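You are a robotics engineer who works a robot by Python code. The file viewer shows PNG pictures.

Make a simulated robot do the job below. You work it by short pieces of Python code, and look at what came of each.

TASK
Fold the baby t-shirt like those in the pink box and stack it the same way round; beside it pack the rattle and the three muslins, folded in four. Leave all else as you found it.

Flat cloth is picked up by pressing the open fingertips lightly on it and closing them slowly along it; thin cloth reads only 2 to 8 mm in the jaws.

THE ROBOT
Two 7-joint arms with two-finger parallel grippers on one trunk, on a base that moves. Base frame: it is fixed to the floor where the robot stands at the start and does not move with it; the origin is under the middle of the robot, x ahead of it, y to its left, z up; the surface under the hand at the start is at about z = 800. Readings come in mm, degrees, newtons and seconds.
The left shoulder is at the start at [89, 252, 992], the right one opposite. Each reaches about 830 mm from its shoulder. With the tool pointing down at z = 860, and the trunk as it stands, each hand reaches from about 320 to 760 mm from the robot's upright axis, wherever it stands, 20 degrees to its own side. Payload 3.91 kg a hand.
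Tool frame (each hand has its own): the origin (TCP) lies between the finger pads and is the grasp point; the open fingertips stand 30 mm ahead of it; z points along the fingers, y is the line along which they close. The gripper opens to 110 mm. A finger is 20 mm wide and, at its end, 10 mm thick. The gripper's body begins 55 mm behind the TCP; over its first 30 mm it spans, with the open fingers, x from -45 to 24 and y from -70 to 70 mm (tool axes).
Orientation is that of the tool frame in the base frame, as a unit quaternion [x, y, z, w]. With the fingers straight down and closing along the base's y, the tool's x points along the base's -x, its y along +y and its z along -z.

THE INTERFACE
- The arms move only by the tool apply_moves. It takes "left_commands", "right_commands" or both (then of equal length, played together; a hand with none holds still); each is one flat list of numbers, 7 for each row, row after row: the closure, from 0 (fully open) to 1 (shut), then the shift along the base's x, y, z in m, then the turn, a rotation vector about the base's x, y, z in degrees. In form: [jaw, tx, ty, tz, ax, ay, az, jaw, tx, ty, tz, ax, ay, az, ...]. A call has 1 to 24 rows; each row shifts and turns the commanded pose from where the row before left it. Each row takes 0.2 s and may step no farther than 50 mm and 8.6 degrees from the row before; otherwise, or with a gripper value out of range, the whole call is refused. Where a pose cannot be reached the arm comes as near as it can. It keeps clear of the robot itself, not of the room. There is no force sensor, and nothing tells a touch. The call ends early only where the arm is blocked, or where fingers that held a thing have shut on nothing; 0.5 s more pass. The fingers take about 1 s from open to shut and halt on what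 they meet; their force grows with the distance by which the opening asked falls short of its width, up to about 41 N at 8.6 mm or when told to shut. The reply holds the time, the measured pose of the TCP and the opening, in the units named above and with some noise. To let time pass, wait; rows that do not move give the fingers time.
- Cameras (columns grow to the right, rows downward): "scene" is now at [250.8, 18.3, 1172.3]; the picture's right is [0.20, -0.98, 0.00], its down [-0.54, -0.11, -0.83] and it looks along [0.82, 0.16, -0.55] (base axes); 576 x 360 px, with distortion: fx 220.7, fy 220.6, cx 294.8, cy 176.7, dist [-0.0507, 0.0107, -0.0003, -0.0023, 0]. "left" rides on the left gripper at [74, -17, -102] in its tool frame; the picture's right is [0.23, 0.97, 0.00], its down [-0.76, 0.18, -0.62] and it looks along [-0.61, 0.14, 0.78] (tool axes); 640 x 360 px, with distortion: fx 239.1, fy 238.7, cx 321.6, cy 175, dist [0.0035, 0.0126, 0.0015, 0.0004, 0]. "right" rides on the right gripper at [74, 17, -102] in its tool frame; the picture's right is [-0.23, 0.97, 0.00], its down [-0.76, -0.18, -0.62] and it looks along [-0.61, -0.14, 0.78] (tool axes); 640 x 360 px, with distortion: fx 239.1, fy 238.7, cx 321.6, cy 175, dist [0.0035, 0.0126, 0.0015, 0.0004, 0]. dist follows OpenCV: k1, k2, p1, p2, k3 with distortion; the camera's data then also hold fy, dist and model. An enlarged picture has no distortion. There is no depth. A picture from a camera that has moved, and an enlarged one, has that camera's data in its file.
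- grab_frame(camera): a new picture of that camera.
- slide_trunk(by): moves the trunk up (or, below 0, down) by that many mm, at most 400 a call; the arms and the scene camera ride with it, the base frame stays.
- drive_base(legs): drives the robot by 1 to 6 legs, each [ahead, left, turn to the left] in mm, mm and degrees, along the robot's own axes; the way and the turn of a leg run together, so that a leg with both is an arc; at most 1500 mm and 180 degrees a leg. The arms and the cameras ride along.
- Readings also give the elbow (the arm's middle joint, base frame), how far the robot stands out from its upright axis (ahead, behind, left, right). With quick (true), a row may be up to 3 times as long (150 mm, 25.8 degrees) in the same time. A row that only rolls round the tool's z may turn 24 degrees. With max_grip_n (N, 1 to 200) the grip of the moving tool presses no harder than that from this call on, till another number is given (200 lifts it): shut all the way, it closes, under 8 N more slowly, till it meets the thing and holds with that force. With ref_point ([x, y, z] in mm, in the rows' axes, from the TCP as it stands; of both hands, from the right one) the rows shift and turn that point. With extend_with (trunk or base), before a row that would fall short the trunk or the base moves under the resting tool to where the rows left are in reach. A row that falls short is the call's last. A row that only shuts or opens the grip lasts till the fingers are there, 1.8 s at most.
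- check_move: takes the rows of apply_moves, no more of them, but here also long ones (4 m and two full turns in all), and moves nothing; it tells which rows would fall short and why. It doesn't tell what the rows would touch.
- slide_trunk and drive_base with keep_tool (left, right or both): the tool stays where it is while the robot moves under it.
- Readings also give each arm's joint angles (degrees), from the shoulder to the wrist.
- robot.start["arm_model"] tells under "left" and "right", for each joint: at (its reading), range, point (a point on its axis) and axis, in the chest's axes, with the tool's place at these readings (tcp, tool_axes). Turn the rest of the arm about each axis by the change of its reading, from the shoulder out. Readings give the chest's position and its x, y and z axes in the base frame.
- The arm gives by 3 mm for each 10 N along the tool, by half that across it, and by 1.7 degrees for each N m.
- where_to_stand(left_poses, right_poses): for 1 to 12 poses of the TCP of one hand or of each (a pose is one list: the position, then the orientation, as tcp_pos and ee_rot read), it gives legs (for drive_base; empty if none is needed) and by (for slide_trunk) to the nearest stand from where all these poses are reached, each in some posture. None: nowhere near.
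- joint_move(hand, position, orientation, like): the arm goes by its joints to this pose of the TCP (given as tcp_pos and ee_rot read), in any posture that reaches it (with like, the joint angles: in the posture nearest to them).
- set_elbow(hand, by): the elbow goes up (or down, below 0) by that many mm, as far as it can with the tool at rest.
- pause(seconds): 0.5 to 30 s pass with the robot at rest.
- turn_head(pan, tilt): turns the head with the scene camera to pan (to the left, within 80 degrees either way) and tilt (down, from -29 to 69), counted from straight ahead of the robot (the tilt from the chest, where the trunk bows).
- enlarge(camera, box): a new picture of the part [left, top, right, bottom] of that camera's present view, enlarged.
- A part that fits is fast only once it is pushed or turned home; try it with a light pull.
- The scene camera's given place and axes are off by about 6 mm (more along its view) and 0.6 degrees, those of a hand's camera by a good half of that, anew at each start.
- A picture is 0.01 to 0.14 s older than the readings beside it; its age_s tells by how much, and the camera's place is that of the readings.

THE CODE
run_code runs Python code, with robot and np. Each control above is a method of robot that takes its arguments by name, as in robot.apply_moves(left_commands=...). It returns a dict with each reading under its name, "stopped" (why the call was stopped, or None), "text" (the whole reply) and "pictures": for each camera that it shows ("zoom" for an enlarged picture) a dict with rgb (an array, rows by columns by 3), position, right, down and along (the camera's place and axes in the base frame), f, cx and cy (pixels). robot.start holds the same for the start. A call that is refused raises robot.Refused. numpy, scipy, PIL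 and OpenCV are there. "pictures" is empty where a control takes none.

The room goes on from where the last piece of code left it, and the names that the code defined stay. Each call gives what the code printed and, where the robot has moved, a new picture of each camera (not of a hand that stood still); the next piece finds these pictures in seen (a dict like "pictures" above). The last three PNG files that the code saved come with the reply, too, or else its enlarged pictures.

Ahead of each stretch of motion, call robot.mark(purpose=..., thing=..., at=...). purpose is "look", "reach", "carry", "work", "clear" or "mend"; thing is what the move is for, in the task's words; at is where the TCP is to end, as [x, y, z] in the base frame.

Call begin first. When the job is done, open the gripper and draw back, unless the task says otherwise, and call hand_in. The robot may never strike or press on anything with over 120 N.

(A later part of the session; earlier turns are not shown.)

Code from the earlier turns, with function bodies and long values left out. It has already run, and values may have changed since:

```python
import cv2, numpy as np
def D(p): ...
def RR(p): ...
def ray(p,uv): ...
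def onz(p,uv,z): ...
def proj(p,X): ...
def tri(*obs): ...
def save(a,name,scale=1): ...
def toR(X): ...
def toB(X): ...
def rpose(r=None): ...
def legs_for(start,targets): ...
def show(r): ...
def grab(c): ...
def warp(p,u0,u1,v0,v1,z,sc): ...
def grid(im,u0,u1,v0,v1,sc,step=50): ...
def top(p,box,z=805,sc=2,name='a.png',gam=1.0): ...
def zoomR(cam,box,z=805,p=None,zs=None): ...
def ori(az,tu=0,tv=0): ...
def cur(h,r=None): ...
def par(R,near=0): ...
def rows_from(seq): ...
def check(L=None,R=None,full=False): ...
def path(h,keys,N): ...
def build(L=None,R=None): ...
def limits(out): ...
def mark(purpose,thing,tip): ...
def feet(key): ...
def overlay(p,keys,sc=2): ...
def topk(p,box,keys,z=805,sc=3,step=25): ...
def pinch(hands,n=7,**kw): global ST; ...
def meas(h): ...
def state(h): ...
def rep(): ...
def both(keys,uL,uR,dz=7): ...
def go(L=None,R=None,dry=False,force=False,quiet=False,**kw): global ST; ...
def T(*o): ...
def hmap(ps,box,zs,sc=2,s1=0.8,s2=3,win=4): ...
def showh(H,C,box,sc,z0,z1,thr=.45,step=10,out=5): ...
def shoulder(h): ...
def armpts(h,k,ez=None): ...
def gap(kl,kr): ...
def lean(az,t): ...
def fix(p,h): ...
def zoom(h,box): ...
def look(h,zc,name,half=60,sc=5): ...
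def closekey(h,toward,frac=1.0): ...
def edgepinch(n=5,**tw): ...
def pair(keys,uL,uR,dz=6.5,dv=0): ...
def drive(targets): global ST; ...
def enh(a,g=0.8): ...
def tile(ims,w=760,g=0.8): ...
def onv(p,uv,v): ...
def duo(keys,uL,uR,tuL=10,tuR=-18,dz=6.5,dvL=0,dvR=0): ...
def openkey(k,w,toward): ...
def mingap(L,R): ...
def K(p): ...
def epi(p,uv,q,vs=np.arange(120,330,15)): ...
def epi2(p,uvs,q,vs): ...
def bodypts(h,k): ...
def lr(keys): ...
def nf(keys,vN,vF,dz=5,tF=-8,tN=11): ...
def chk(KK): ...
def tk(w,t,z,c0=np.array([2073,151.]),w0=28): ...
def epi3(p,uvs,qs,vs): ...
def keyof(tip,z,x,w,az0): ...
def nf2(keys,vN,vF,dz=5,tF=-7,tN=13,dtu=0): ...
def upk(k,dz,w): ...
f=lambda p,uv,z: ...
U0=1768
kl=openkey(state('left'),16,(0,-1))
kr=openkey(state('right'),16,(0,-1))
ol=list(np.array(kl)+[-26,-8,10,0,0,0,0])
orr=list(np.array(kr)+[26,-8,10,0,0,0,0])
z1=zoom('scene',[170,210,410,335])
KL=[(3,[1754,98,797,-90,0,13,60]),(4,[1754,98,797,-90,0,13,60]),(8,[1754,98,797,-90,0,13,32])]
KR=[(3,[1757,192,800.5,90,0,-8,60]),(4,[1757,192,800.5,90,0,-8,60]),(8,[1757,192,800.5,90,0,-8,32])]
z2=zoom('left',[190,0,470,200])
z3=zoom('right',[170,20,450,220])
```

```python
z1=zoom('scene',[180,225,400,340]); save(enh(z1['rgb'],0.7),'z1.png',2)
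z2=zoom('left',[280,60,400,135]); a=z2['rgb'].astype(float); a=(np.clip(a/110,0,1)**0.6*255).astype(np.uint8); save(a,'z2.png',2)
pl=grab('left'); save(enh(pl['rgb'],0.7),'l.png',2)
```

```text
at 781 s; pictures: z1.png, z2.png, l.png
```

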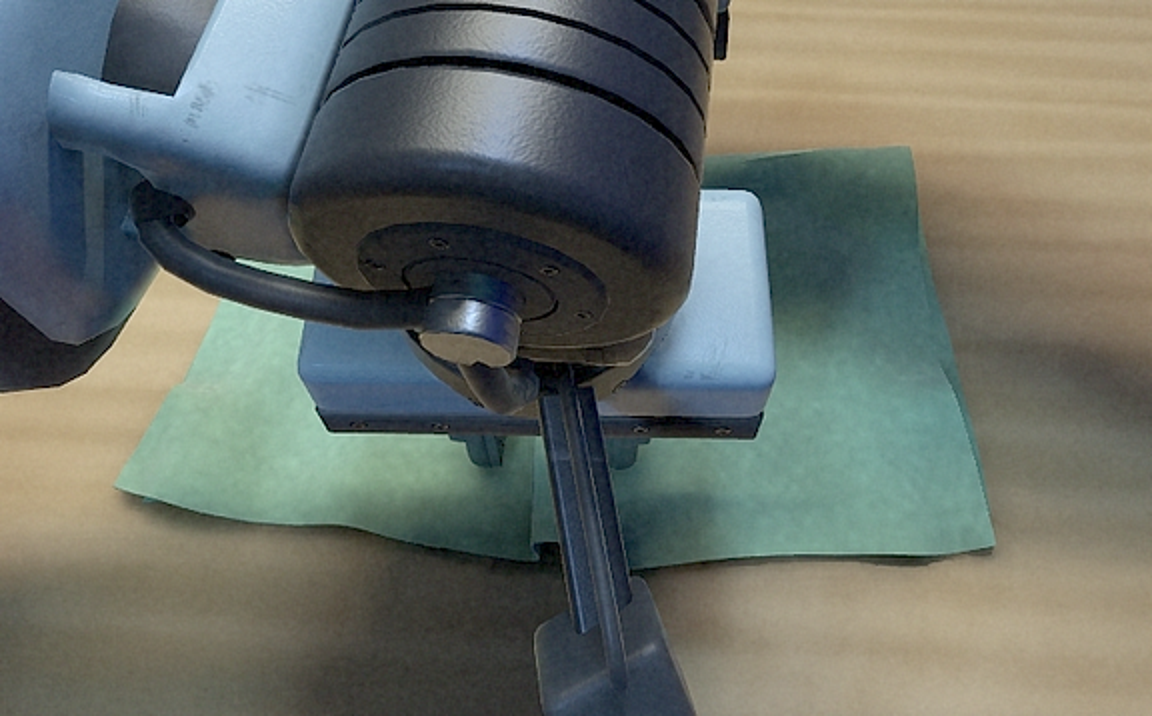

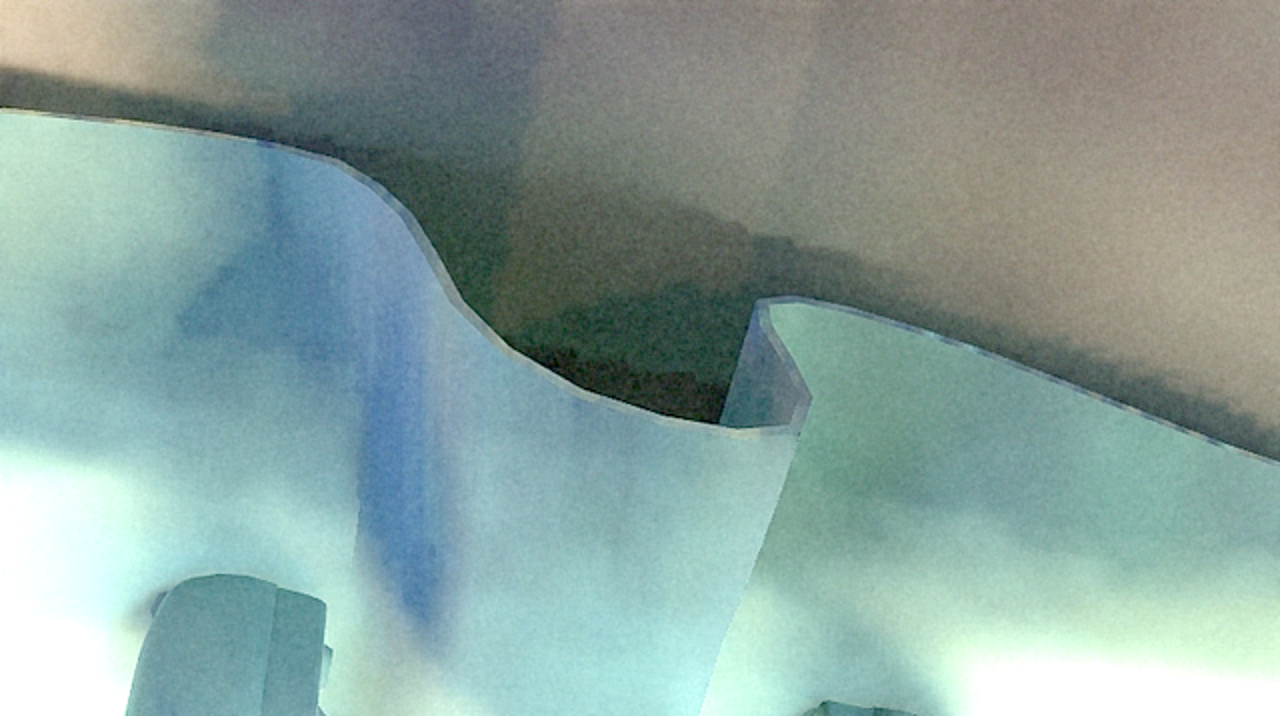

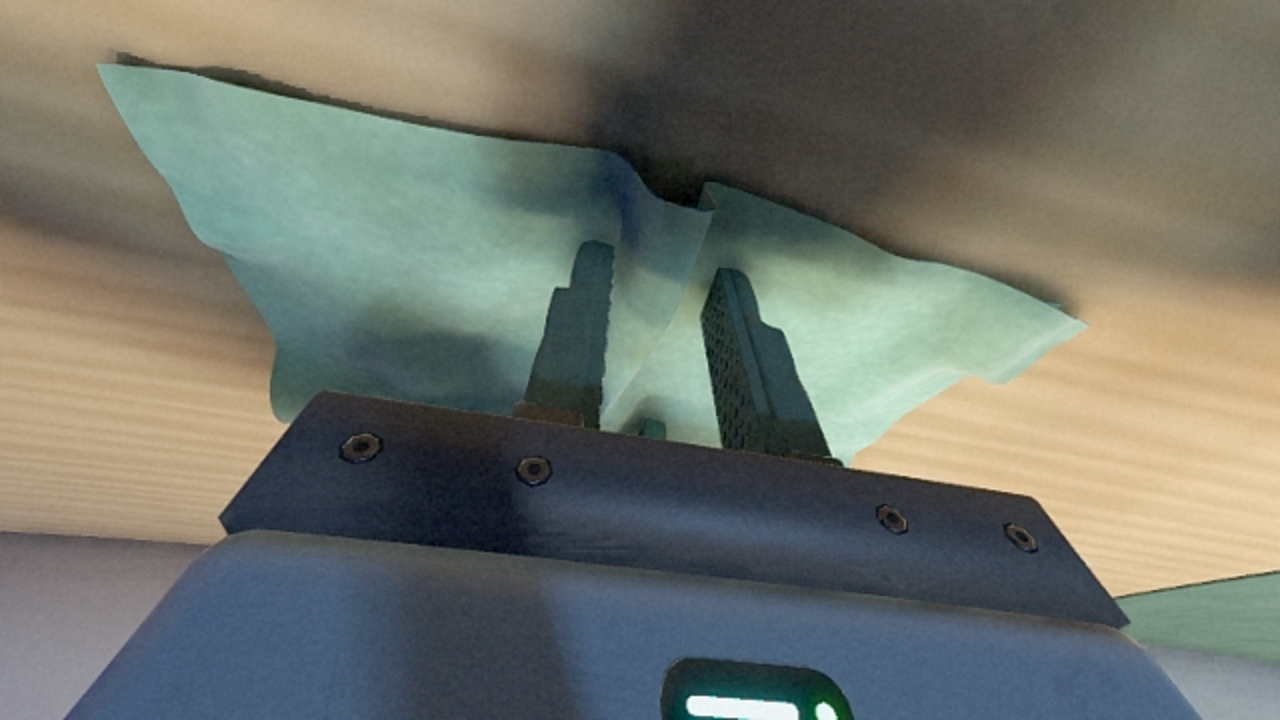

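```python
r=go(L=[(6,[1754,98,797,-90,0,13,0])],R=[(6,[1757,192,800.5,90,0,-8,0])])
z2=zoom('left',[190,0,470,200]); z3=zoom('right',[170,20,450,220])
save(enh(z2['rgb'],0.6),'z2.png',2);save(enh(z3['rgb'],0.6),'z3.png',2)
z1=zoom('scene',[180,225,400,340]); save(enh(z1['rgb'],0.7),'z1.png',2)
```

```text
rows 6 t 787.7 stopped None base [1768.76 -350.44   90.4 ] [-249.0, 266.0]
   left [1754.8   97.7  802.5  -89.9   -0.1   13.2] err [ 0.8 -0.3  5.5] w 8.8 j [132.  16. -91. 115. -98.  90. -82.]
   right [1756.2  190.9  806.5   89.9   -0.1   -7.7] err [-0.8 -1.1  6. ] w 5.3 j [132.   7. -92.  73. -77.  93.  67.]
at 788 s; pictures: scene, right, left, z2.png, z3.png, z1.png
```

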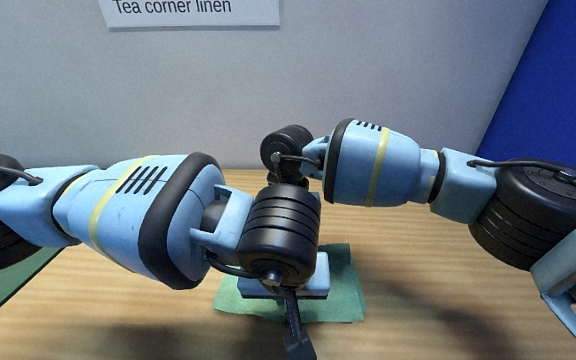

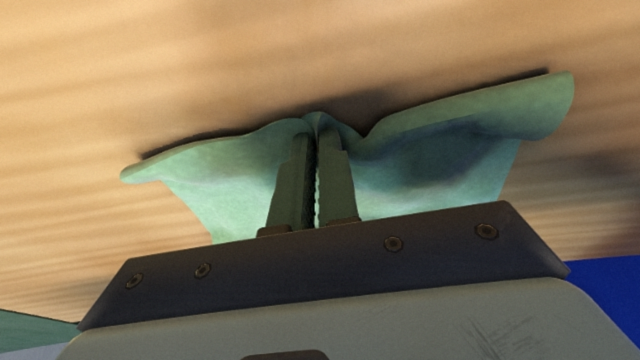

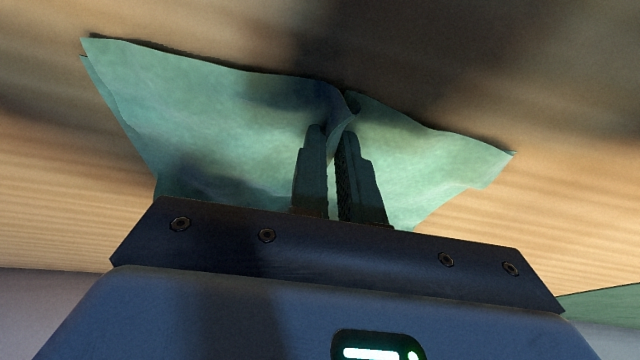

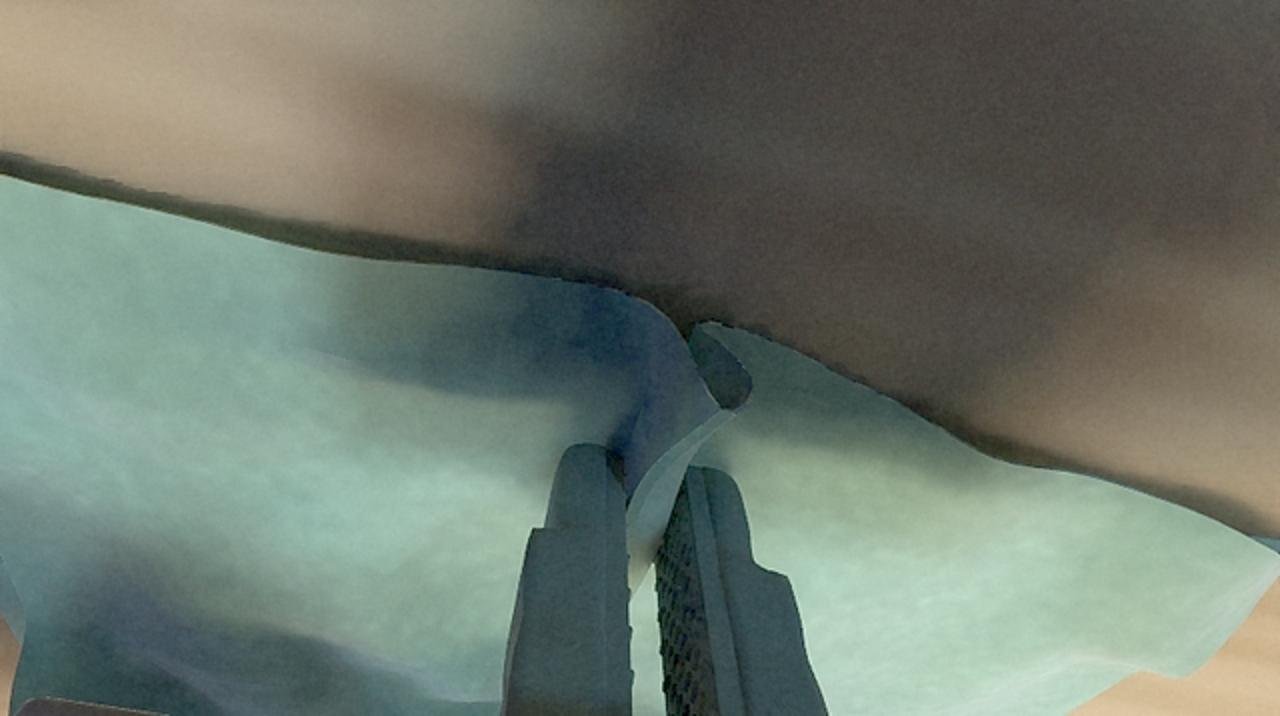

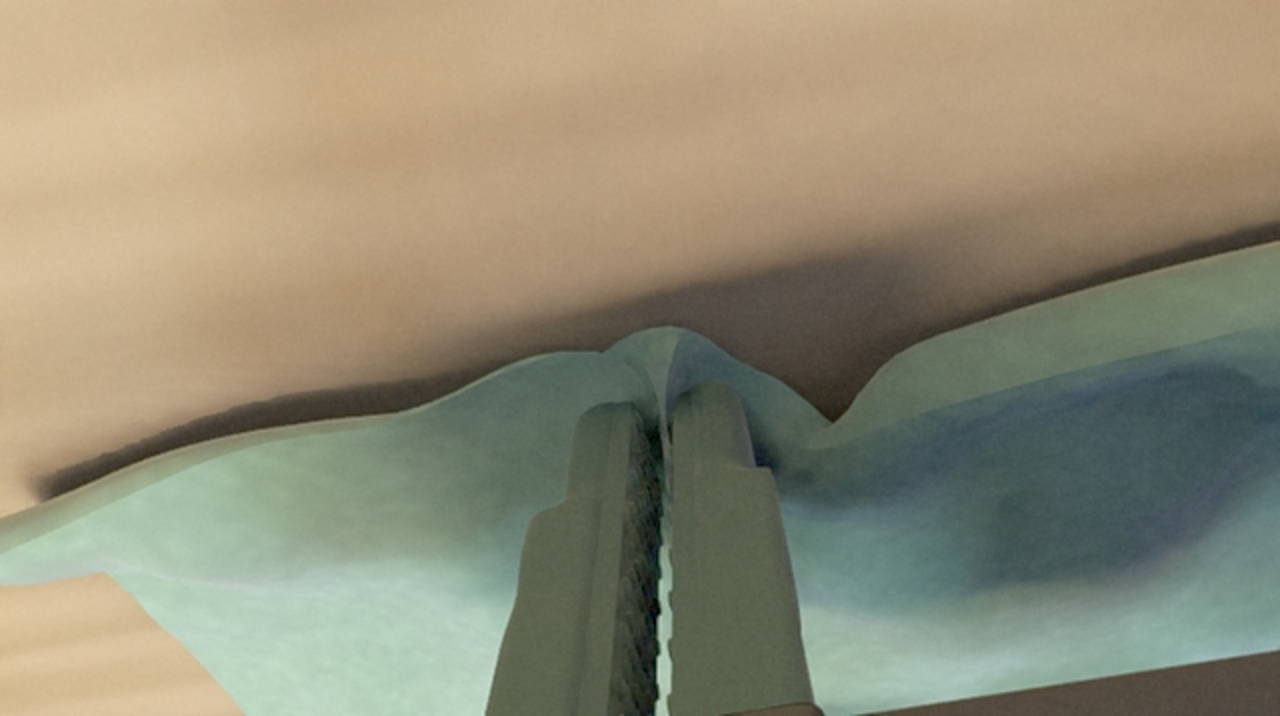

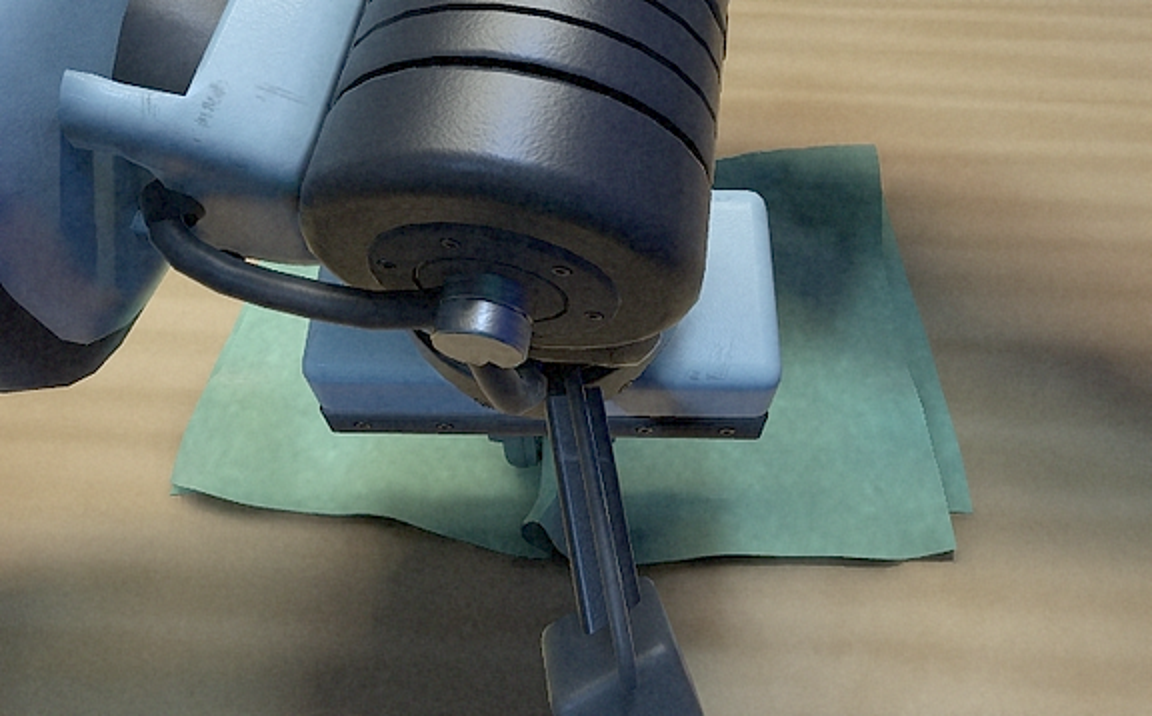

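```python
f=lambda uv,z: np.round(toR(onz(z1,np.array(uv)/2,z)),0)
print('lower R',f((971,513),806),'top R',f((953,550),808),'lower L',f((171,494),805),'top L',f((173,484),812),'far R',f((876,146),820))
z2=zoom('left',[290,70,390,170]); a=z2['rgb'].astype(float); a=(np.clip(a/130,0,1)**0.6*255).astype(np.uint8); save(a,'z2.png',2)
z4=zoom('scene',[262,290,310,335]); a=z4['rgb'].astype(float); a=(np.clip(a/150,0,1)**0.6*255).astype(np.uint8); save(a,'z4.png',2)
print(robot.pause(seconds=0.5)['text'][:10]) if False else None
```

```text
lower R [1879.   76.  806.] top R [1870.   65.  808.] lower L [1631.   80.  805.] top L [1633.   80.  812.] far R [1875.  208.  820.]
at 788 s; pictures: z2.png, z4.png
```

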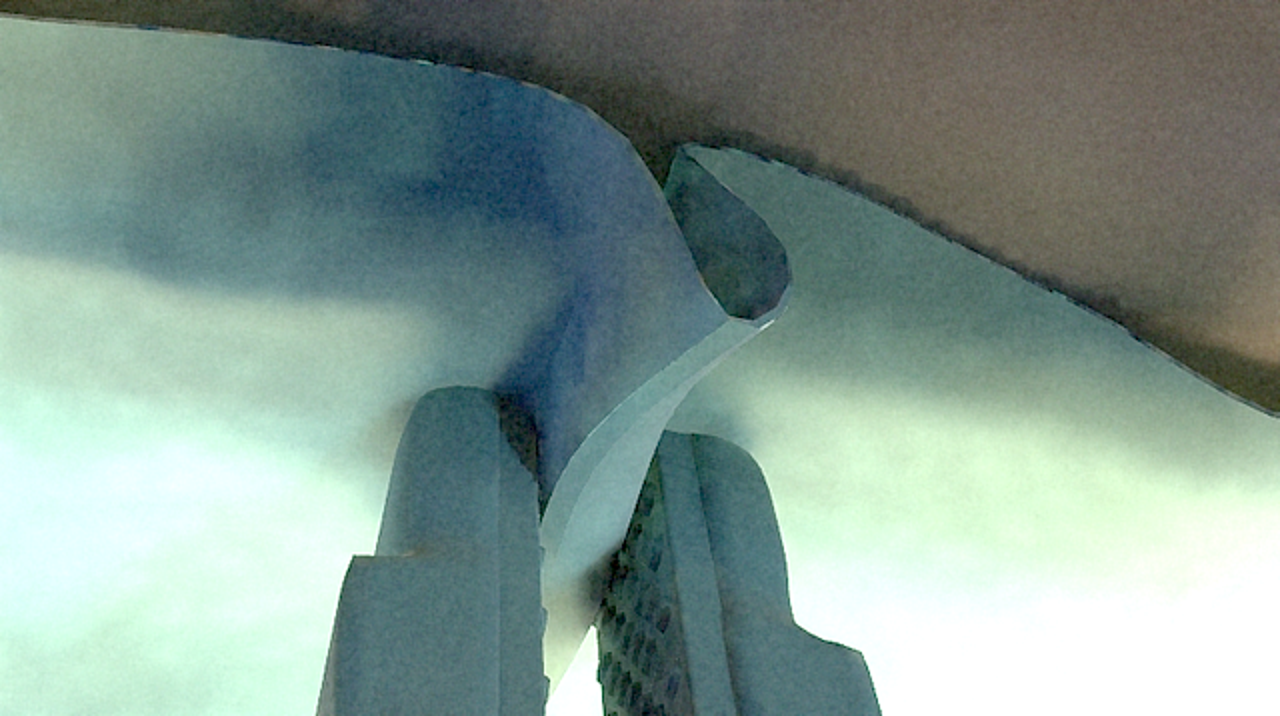

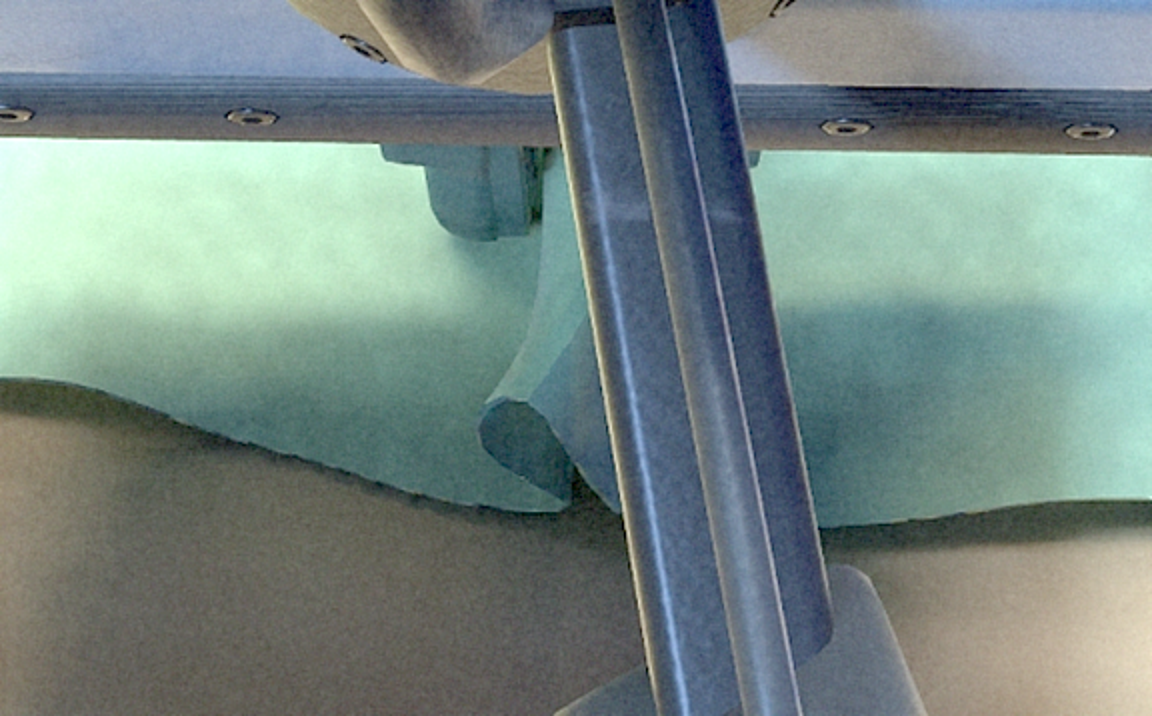

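```python
mark('mend','three muslins',[1749,98,797])
r=go(L=[(2,[1754,98,807,-90,0,13,0]),(4,[1751,98,808,-90,0,13,32]),(5,[1749,98,805,-90,0,13,32]),(7,[1749,98,797,-90,0,13,32]),(11,[1749,98,797,-90,0,13,0])])
z2=zoom('left',[190,0,470,200]); z3=zoom('right',[170,20,450,220])
save(enh(z2['rgb'],0.6),'z2.png',2);save(enh(z3['rgb'],0.6),'z3.png',2)
z1=zoom('scene',[180,225,400,340]); save(enh(z1['rgb'],0.7),'z1.png',2)
```

```text
rows 11 t 791.1 stopped None base [1768.78 -350.54   90.4 ] [-249.0, 266.0]
   left [1750.5   97.5  802.4  -90.     0.4   13.3] err [ 1.5 -0.5  5.4] w 2.9 j [132.  18. -91. 116. -98.  90. -82.]
   right [1756.2  191.1  806.4   89.8   -0.2   -7.6] err [-0.8 -0.9  5.9] w 5.1 j [132.   7. -92.  73. -77.  93.  67.]
at 791 s; pictures: scene, left, z2.png, z3.png, z1.png
```

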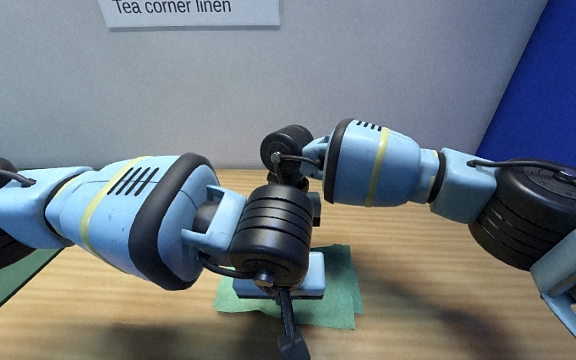

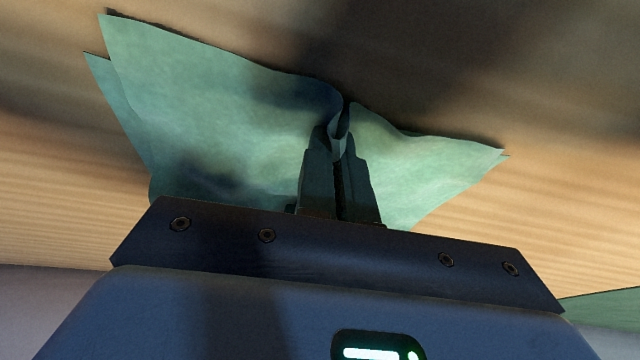

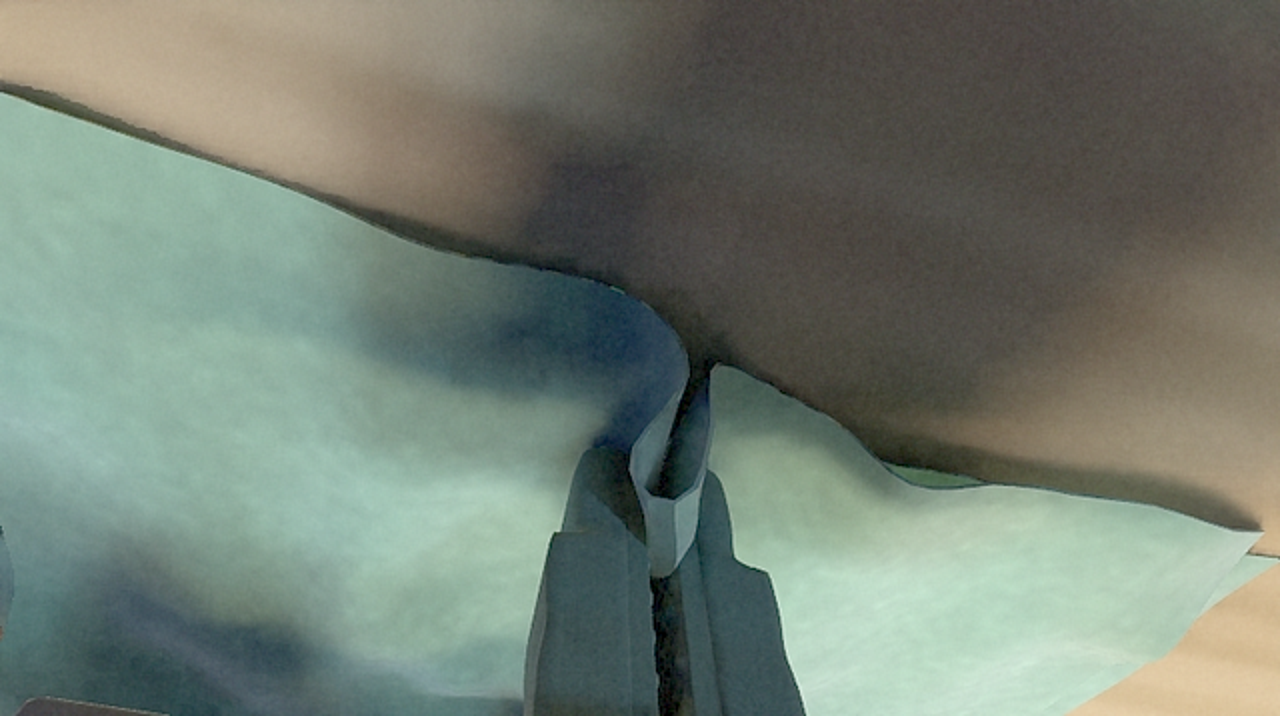

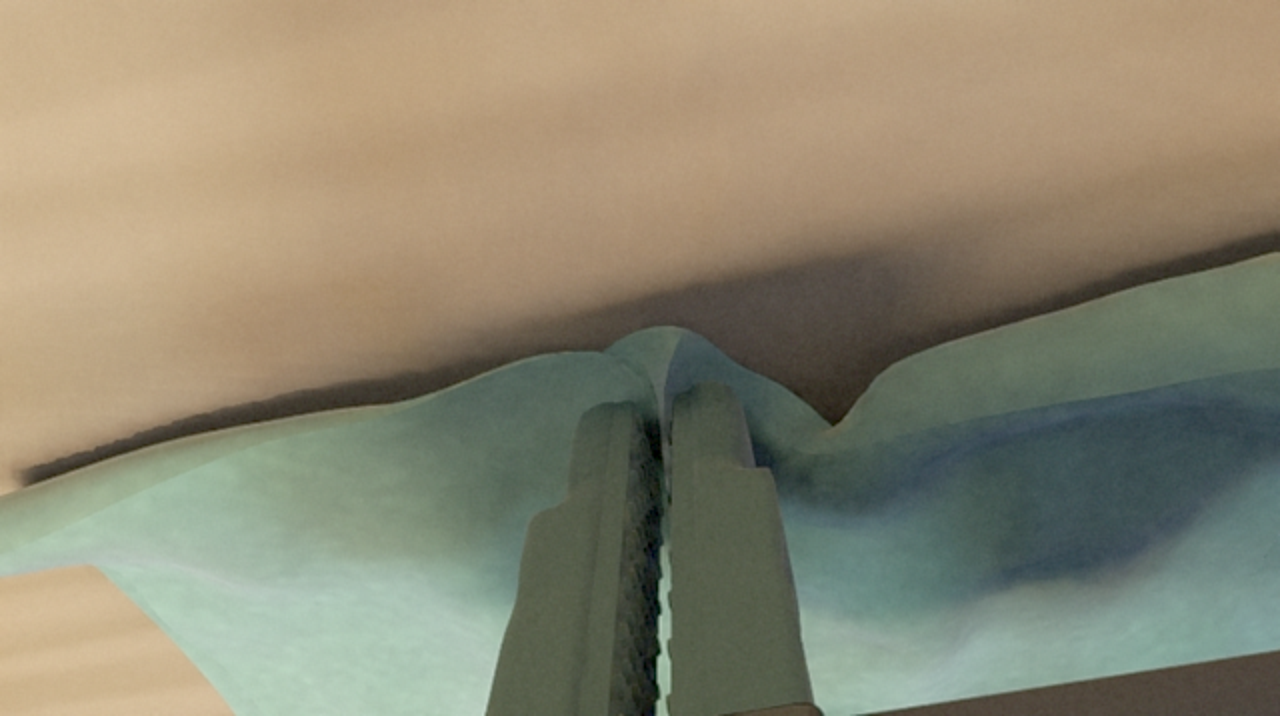

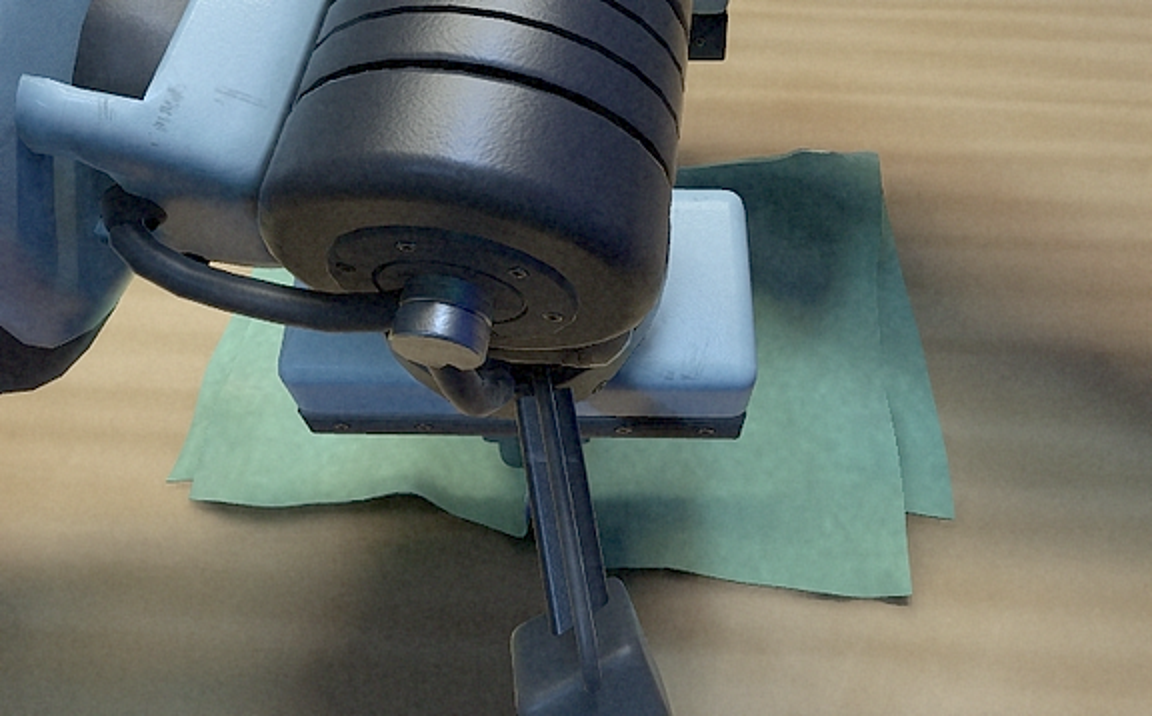

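```python
mark('work','three muslins',[1770,84,1015])
KL=[(4,[1752,98,850,-90,1,13,0]),(9,[1762,92,950,-90,4,14,0]),(13,[1772,84,1015,-90,7,14,0])]
KR=[(4,[1757,192,854,90,0,-8,0]),(9,[1763,186,954,90,-2,-7,0]),(13,[1772,178,1019,90,-3,-7,0])]
print(mingap(KL,KR))
r=go(L=KL,R=KR)
robot.pause(seconds=0.5)
ps=zoom('scene',[220,170,380,320]); pl=zoom('left',[200,0,440,200]); pr=zoom('right',[210,10,470,220])
save(enh(ps['rgb'],0.7),'z1.png',2);save(enh(pl['rgb'],0.7),'z2.png',2);save(enh(pr['rgb'],0.7),'z3.png',2)
```

```text
(33, 'body', 'body', 0)
rows 13 t 794.2 stopped None base [1768.78 -350.54   90.4 ] [-249.0, 266.0]
   left [1771.9   84.3 1015.1  -89.9    6.7   14.1] err [-0.1  0.3  0.1] w 2.6 j [149.  15. -72. 103. -77. 101. -88.]
   right [1771.7  177.  1019.7   90.2   -2.7   -6.9] err [-0.3 -1.   0.7] w 2.0 j [150.   6. -81.  63. -66. 111.  65.]
at 796 s; pictures: scene, right, left, z1.png, z2.png, z3.png
```

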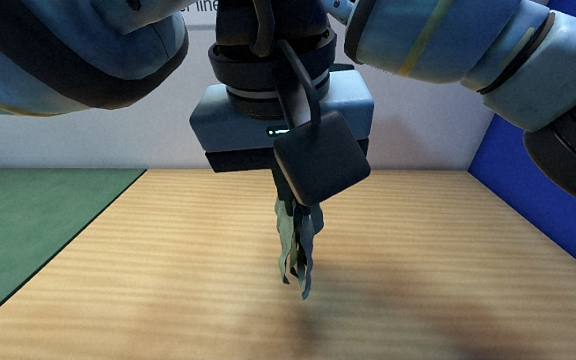

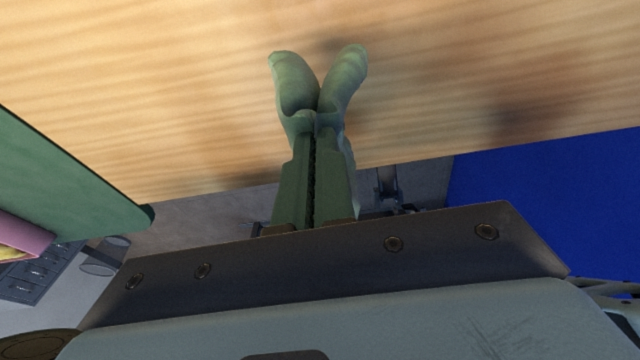

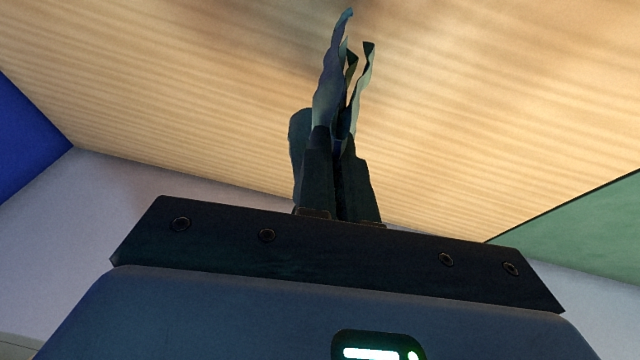

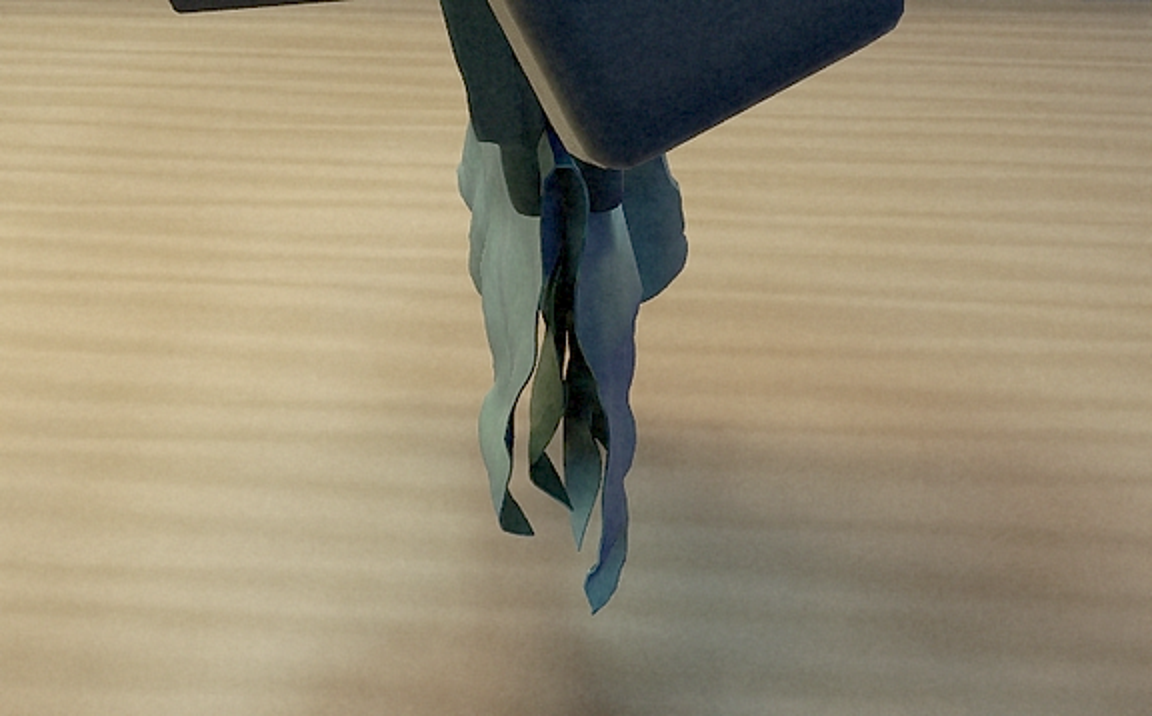

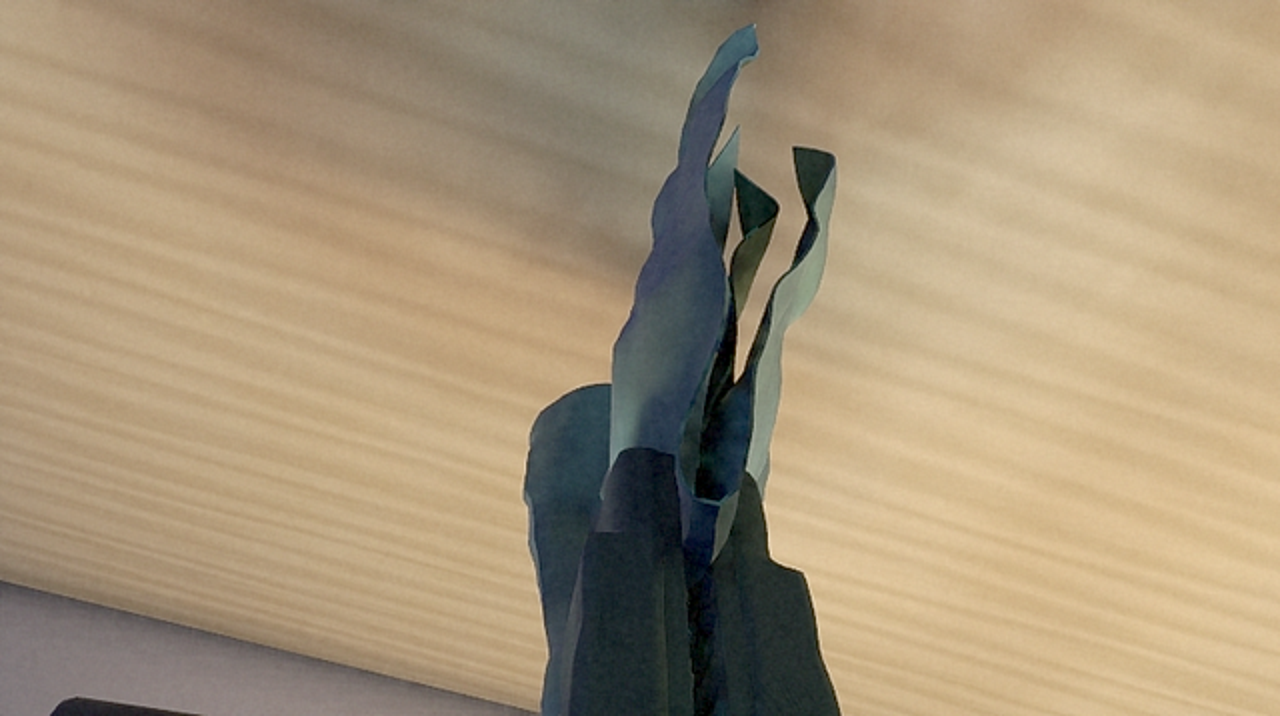

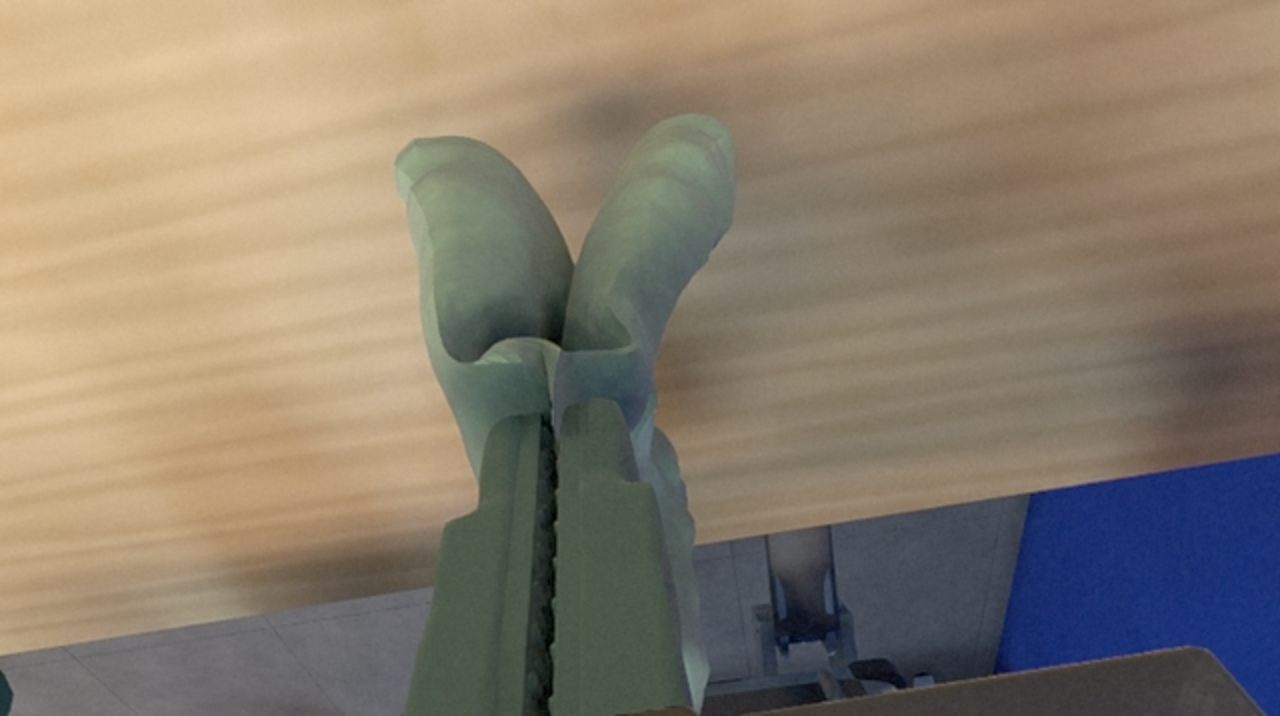

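```python
for nm,a,b in [('-u outer',(534,535),(793,147)),('-u inner',(572,508),(737,170)),('+u inner',(580,549),(739,126)),('+u outer',(594,613),(755,24))]:
    print(nm,T((ps,a,2),(pl,b,2)))
print('+u far',T((ps,(660,290),2),(pl,(575,388),2),(pr,(705,115),2)))
print('-u far',T((ps,(478,290),2),(pr,(425,140),2)))
```

```text
-u outer (array([1761.35,   68.07,  900.69]), array([1., 1.]))
-u inner (array([1772.46,   78.55,  897.2 ]), array([1.4, 1.4]))
+u inner (array([1774.87,   72.28,  887.22]), array([1.4, 1.4]))
+u outer (array([1777.76,   45.23,  903.68]), array([1.4, 1.4]))
+u far (array([1807.84,  179.82,  875.2 ]), array([4. , 3.9, 2.1]))
-u far (array([1730.2 ,  190.22,  870.66]), array([5.3, 5.3]))
at 796 s; pictures: none, as the robot has not moved
```

```python
mark('carry','three muslins',[546,-62,846])
KL=[(3,[1790,80,1037,-90,9,14,0])]; KR=[(3,[1790,174,1041,90,0,-7,0])]
print(mingap(KL,KR))
r=go(L=KL,R=KR)
drive([(1680,-490,90),(562,-490,90)])
print(rpose(), state('left'), state('right'))
z1=zoom('scene',[230,170,440,355]); save(enh(z1['rgb'],0.7),'z1.png',2)
```

```text
(26, 'body', 'fore', 3)
rows 3 t 796.5 stopped None base [1768.78 -350.54   90.4 ] [-249.0, 266.0]
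   left [1790.3   80.4 1037.7  -90.1    8.9   14.2] err [0.3 0.4 0.7] w 2.6 j [151.  12. -70. 100. -76. 101. -88.]
   right [1790.1  173.4 1041.3   90.    -0.3   -7. ] err [ 0.1 -0.6  0.3] w 2.0 j [152.   6. -81.  61. -65. 115.  64.]
t 807.8 stopped None base [ 560.87 -505.57   90.7 ] [-248.0, 266.0]
   left [ 584.1  -70.7 1036.7  -89.8    8.8   14. ] err [0. 0. 0.] w 2.6 j [151.  12. -70. 100. -76. 101. -88.]
   right [ 583.2   22.2 1041.1   90.3    0.1   -6.8] err [0. 0. 0.] w 2.0 j [152.   6. -81.  61. -65. 115.  64.]
[ 560.87 -505.57   90.7 ] [ 584.08  -70.72 1036.75  -89.82    8.84   14.01    0.  ] [ 583.15   22.21 1041.11   90.27    0.1    -6.75    0.  ]
at 808 s; pictures: scene, right, left, z1.png
```

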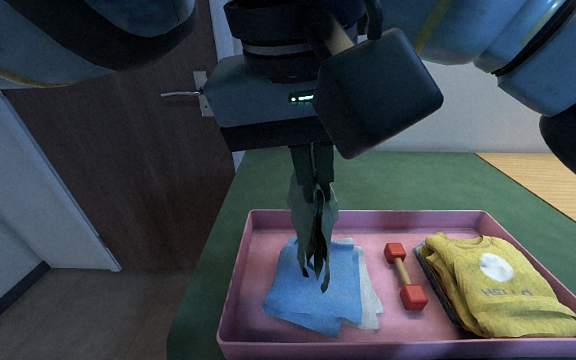

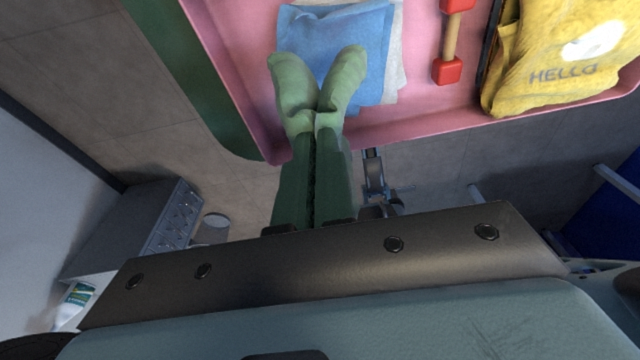

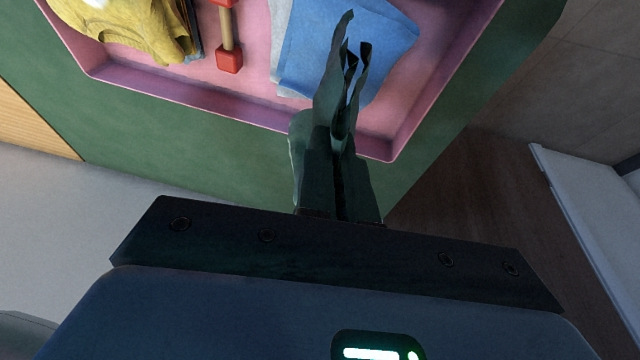

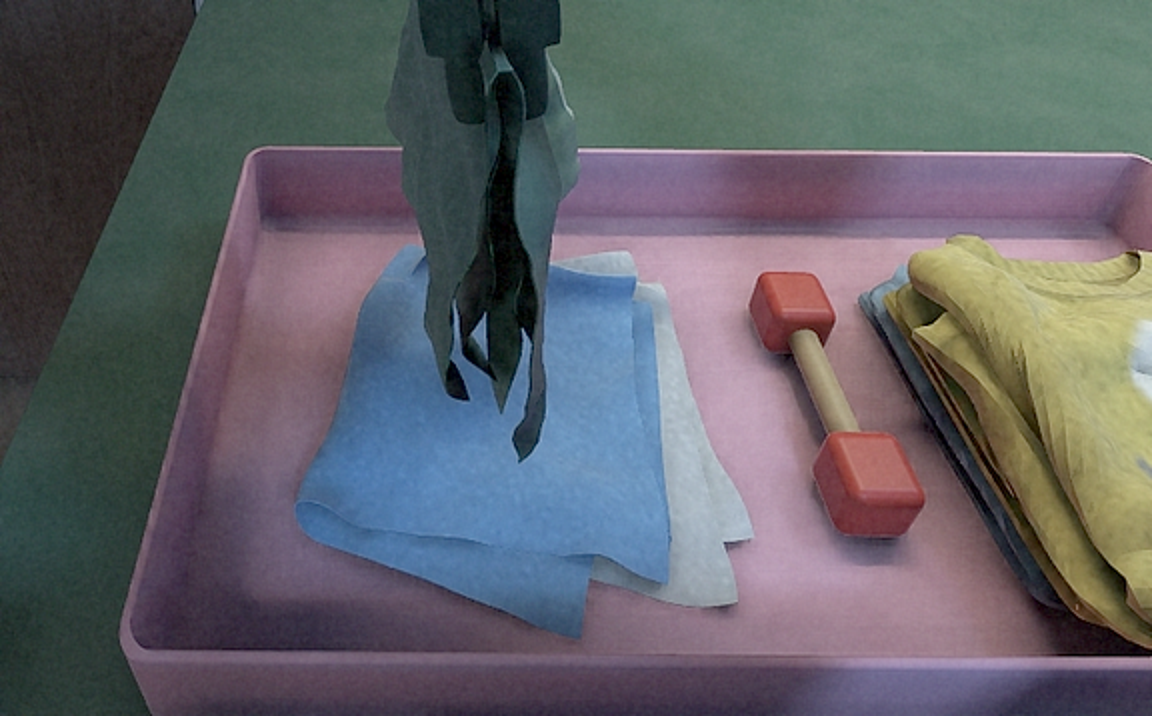

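```python
f=lambda uv,z: np.round(toR(onz(z1,np.array(uv)/2,z)),0)
print('blue C4',f((668,582),822),'C1',f((581,638),808),'far',f((635,277),835),'crest',f((297,508),825),'rattle',f((868,432),845))
lay=[(5,680,1022,21,13),(8,708,987,26,17),(11,674,958,26,18)]
KL=[(n,[u,-62,z,-90,tl,14,0]) for n,u,z,tl,tr in lay]; KR=[(n,[u,32,z+4,90,tr,-7,0]) for n,u,z,tl,tr in lay]
print(mingap(KL,KR)); go(L=KL,R=KR,dry=True)
```

```text
blue C4 [657. -97. 822.] C1 [ 622. -110.  808.] far [671.  41. 835.] crest [510. -73. 825.] rattle [749. -49. 845.]
(8, 'body', 'fore', 5)
NOT MOVED 11 {'left': (21.4, 2.8), 'right': (21.5, 3.0)} every row is in reach
at 808 s; pictures: scene
```

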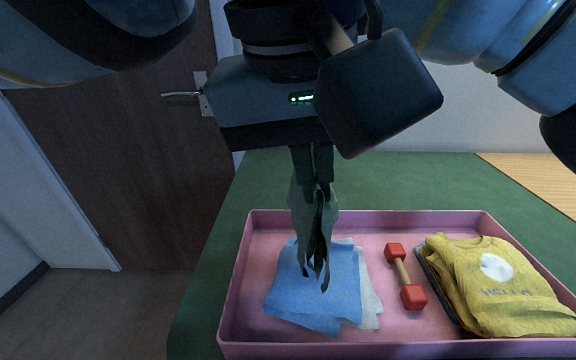

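```python
for lay in ([(5,690,1012,20,6),(8,716,985,27,12),(11,678,956,27,16)],[(5,690,1008,22,8),(8,716,983,29,14),(11,678,956,28,17)],[(5,695,1005,22,7),(8,718,980,30,14),(11,678,954,29,17)]):
    KL=[(n,[u,-62,z,-90,tl,14,0]) for n,u,z,tl,tr in lay]; KR=[(n,[u,32,z+4,90,tr,-7,0]) for n,u,z,tl,tr in lay]
    print(mingap(KL,KR))
```

```text
(24, 'body', 'fore', 4)
(23, 'body', 'fore', 4)
(25, 'body', 'fore', 0)
at 808 s; pictures: none, as the robot has not moved
```

```python
lay=[(5,690,1008,22,8),(8,718,983,29,14),(11,678,956,28,17)]
KL=[(n,[u,-62,z,-90,tl,14,0]) for n,u,z,tl,tr in lay]; KR=[(n,[u,32,z+4,90,tr,-7,0]) for n,u,z,tl,tr in lay]
r=go(L=KL,R=KR)
z1=zoom('scene',[270,170,450,350]); z2=zoom('left',[180,0,480,200]); z3=zoom('right',[170,0,470,200])
save(enh(z1['rgb'],0.7),'z1.png',2); save(enh(z2['rgb'],0.7),'z2.png',2); save(enh(z3['rgb'],0.7),'z3.png',2)
```

```text
rows 11 t 810.5 stopped None base [ 560.99 -505.65   90.7 ] [-248.0, 266.0]
   left [678.9 -61.6 955.7 -89.9  28.2  14. ] err [ 0.9  0.4 -0.3] w 2.6 j [137.  10. -74. 106. -92.  78. -81.]
   right [678.4  32.  959.5  90.   16.9  -6.8] err [ 0.4  0.  -0.5] w 2.0 j [ 154.   15. -101.   76.  -66.  111.   60.]
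at 812 s; pictures: scene, right, left, z1.png, z2.png, z3.png
```

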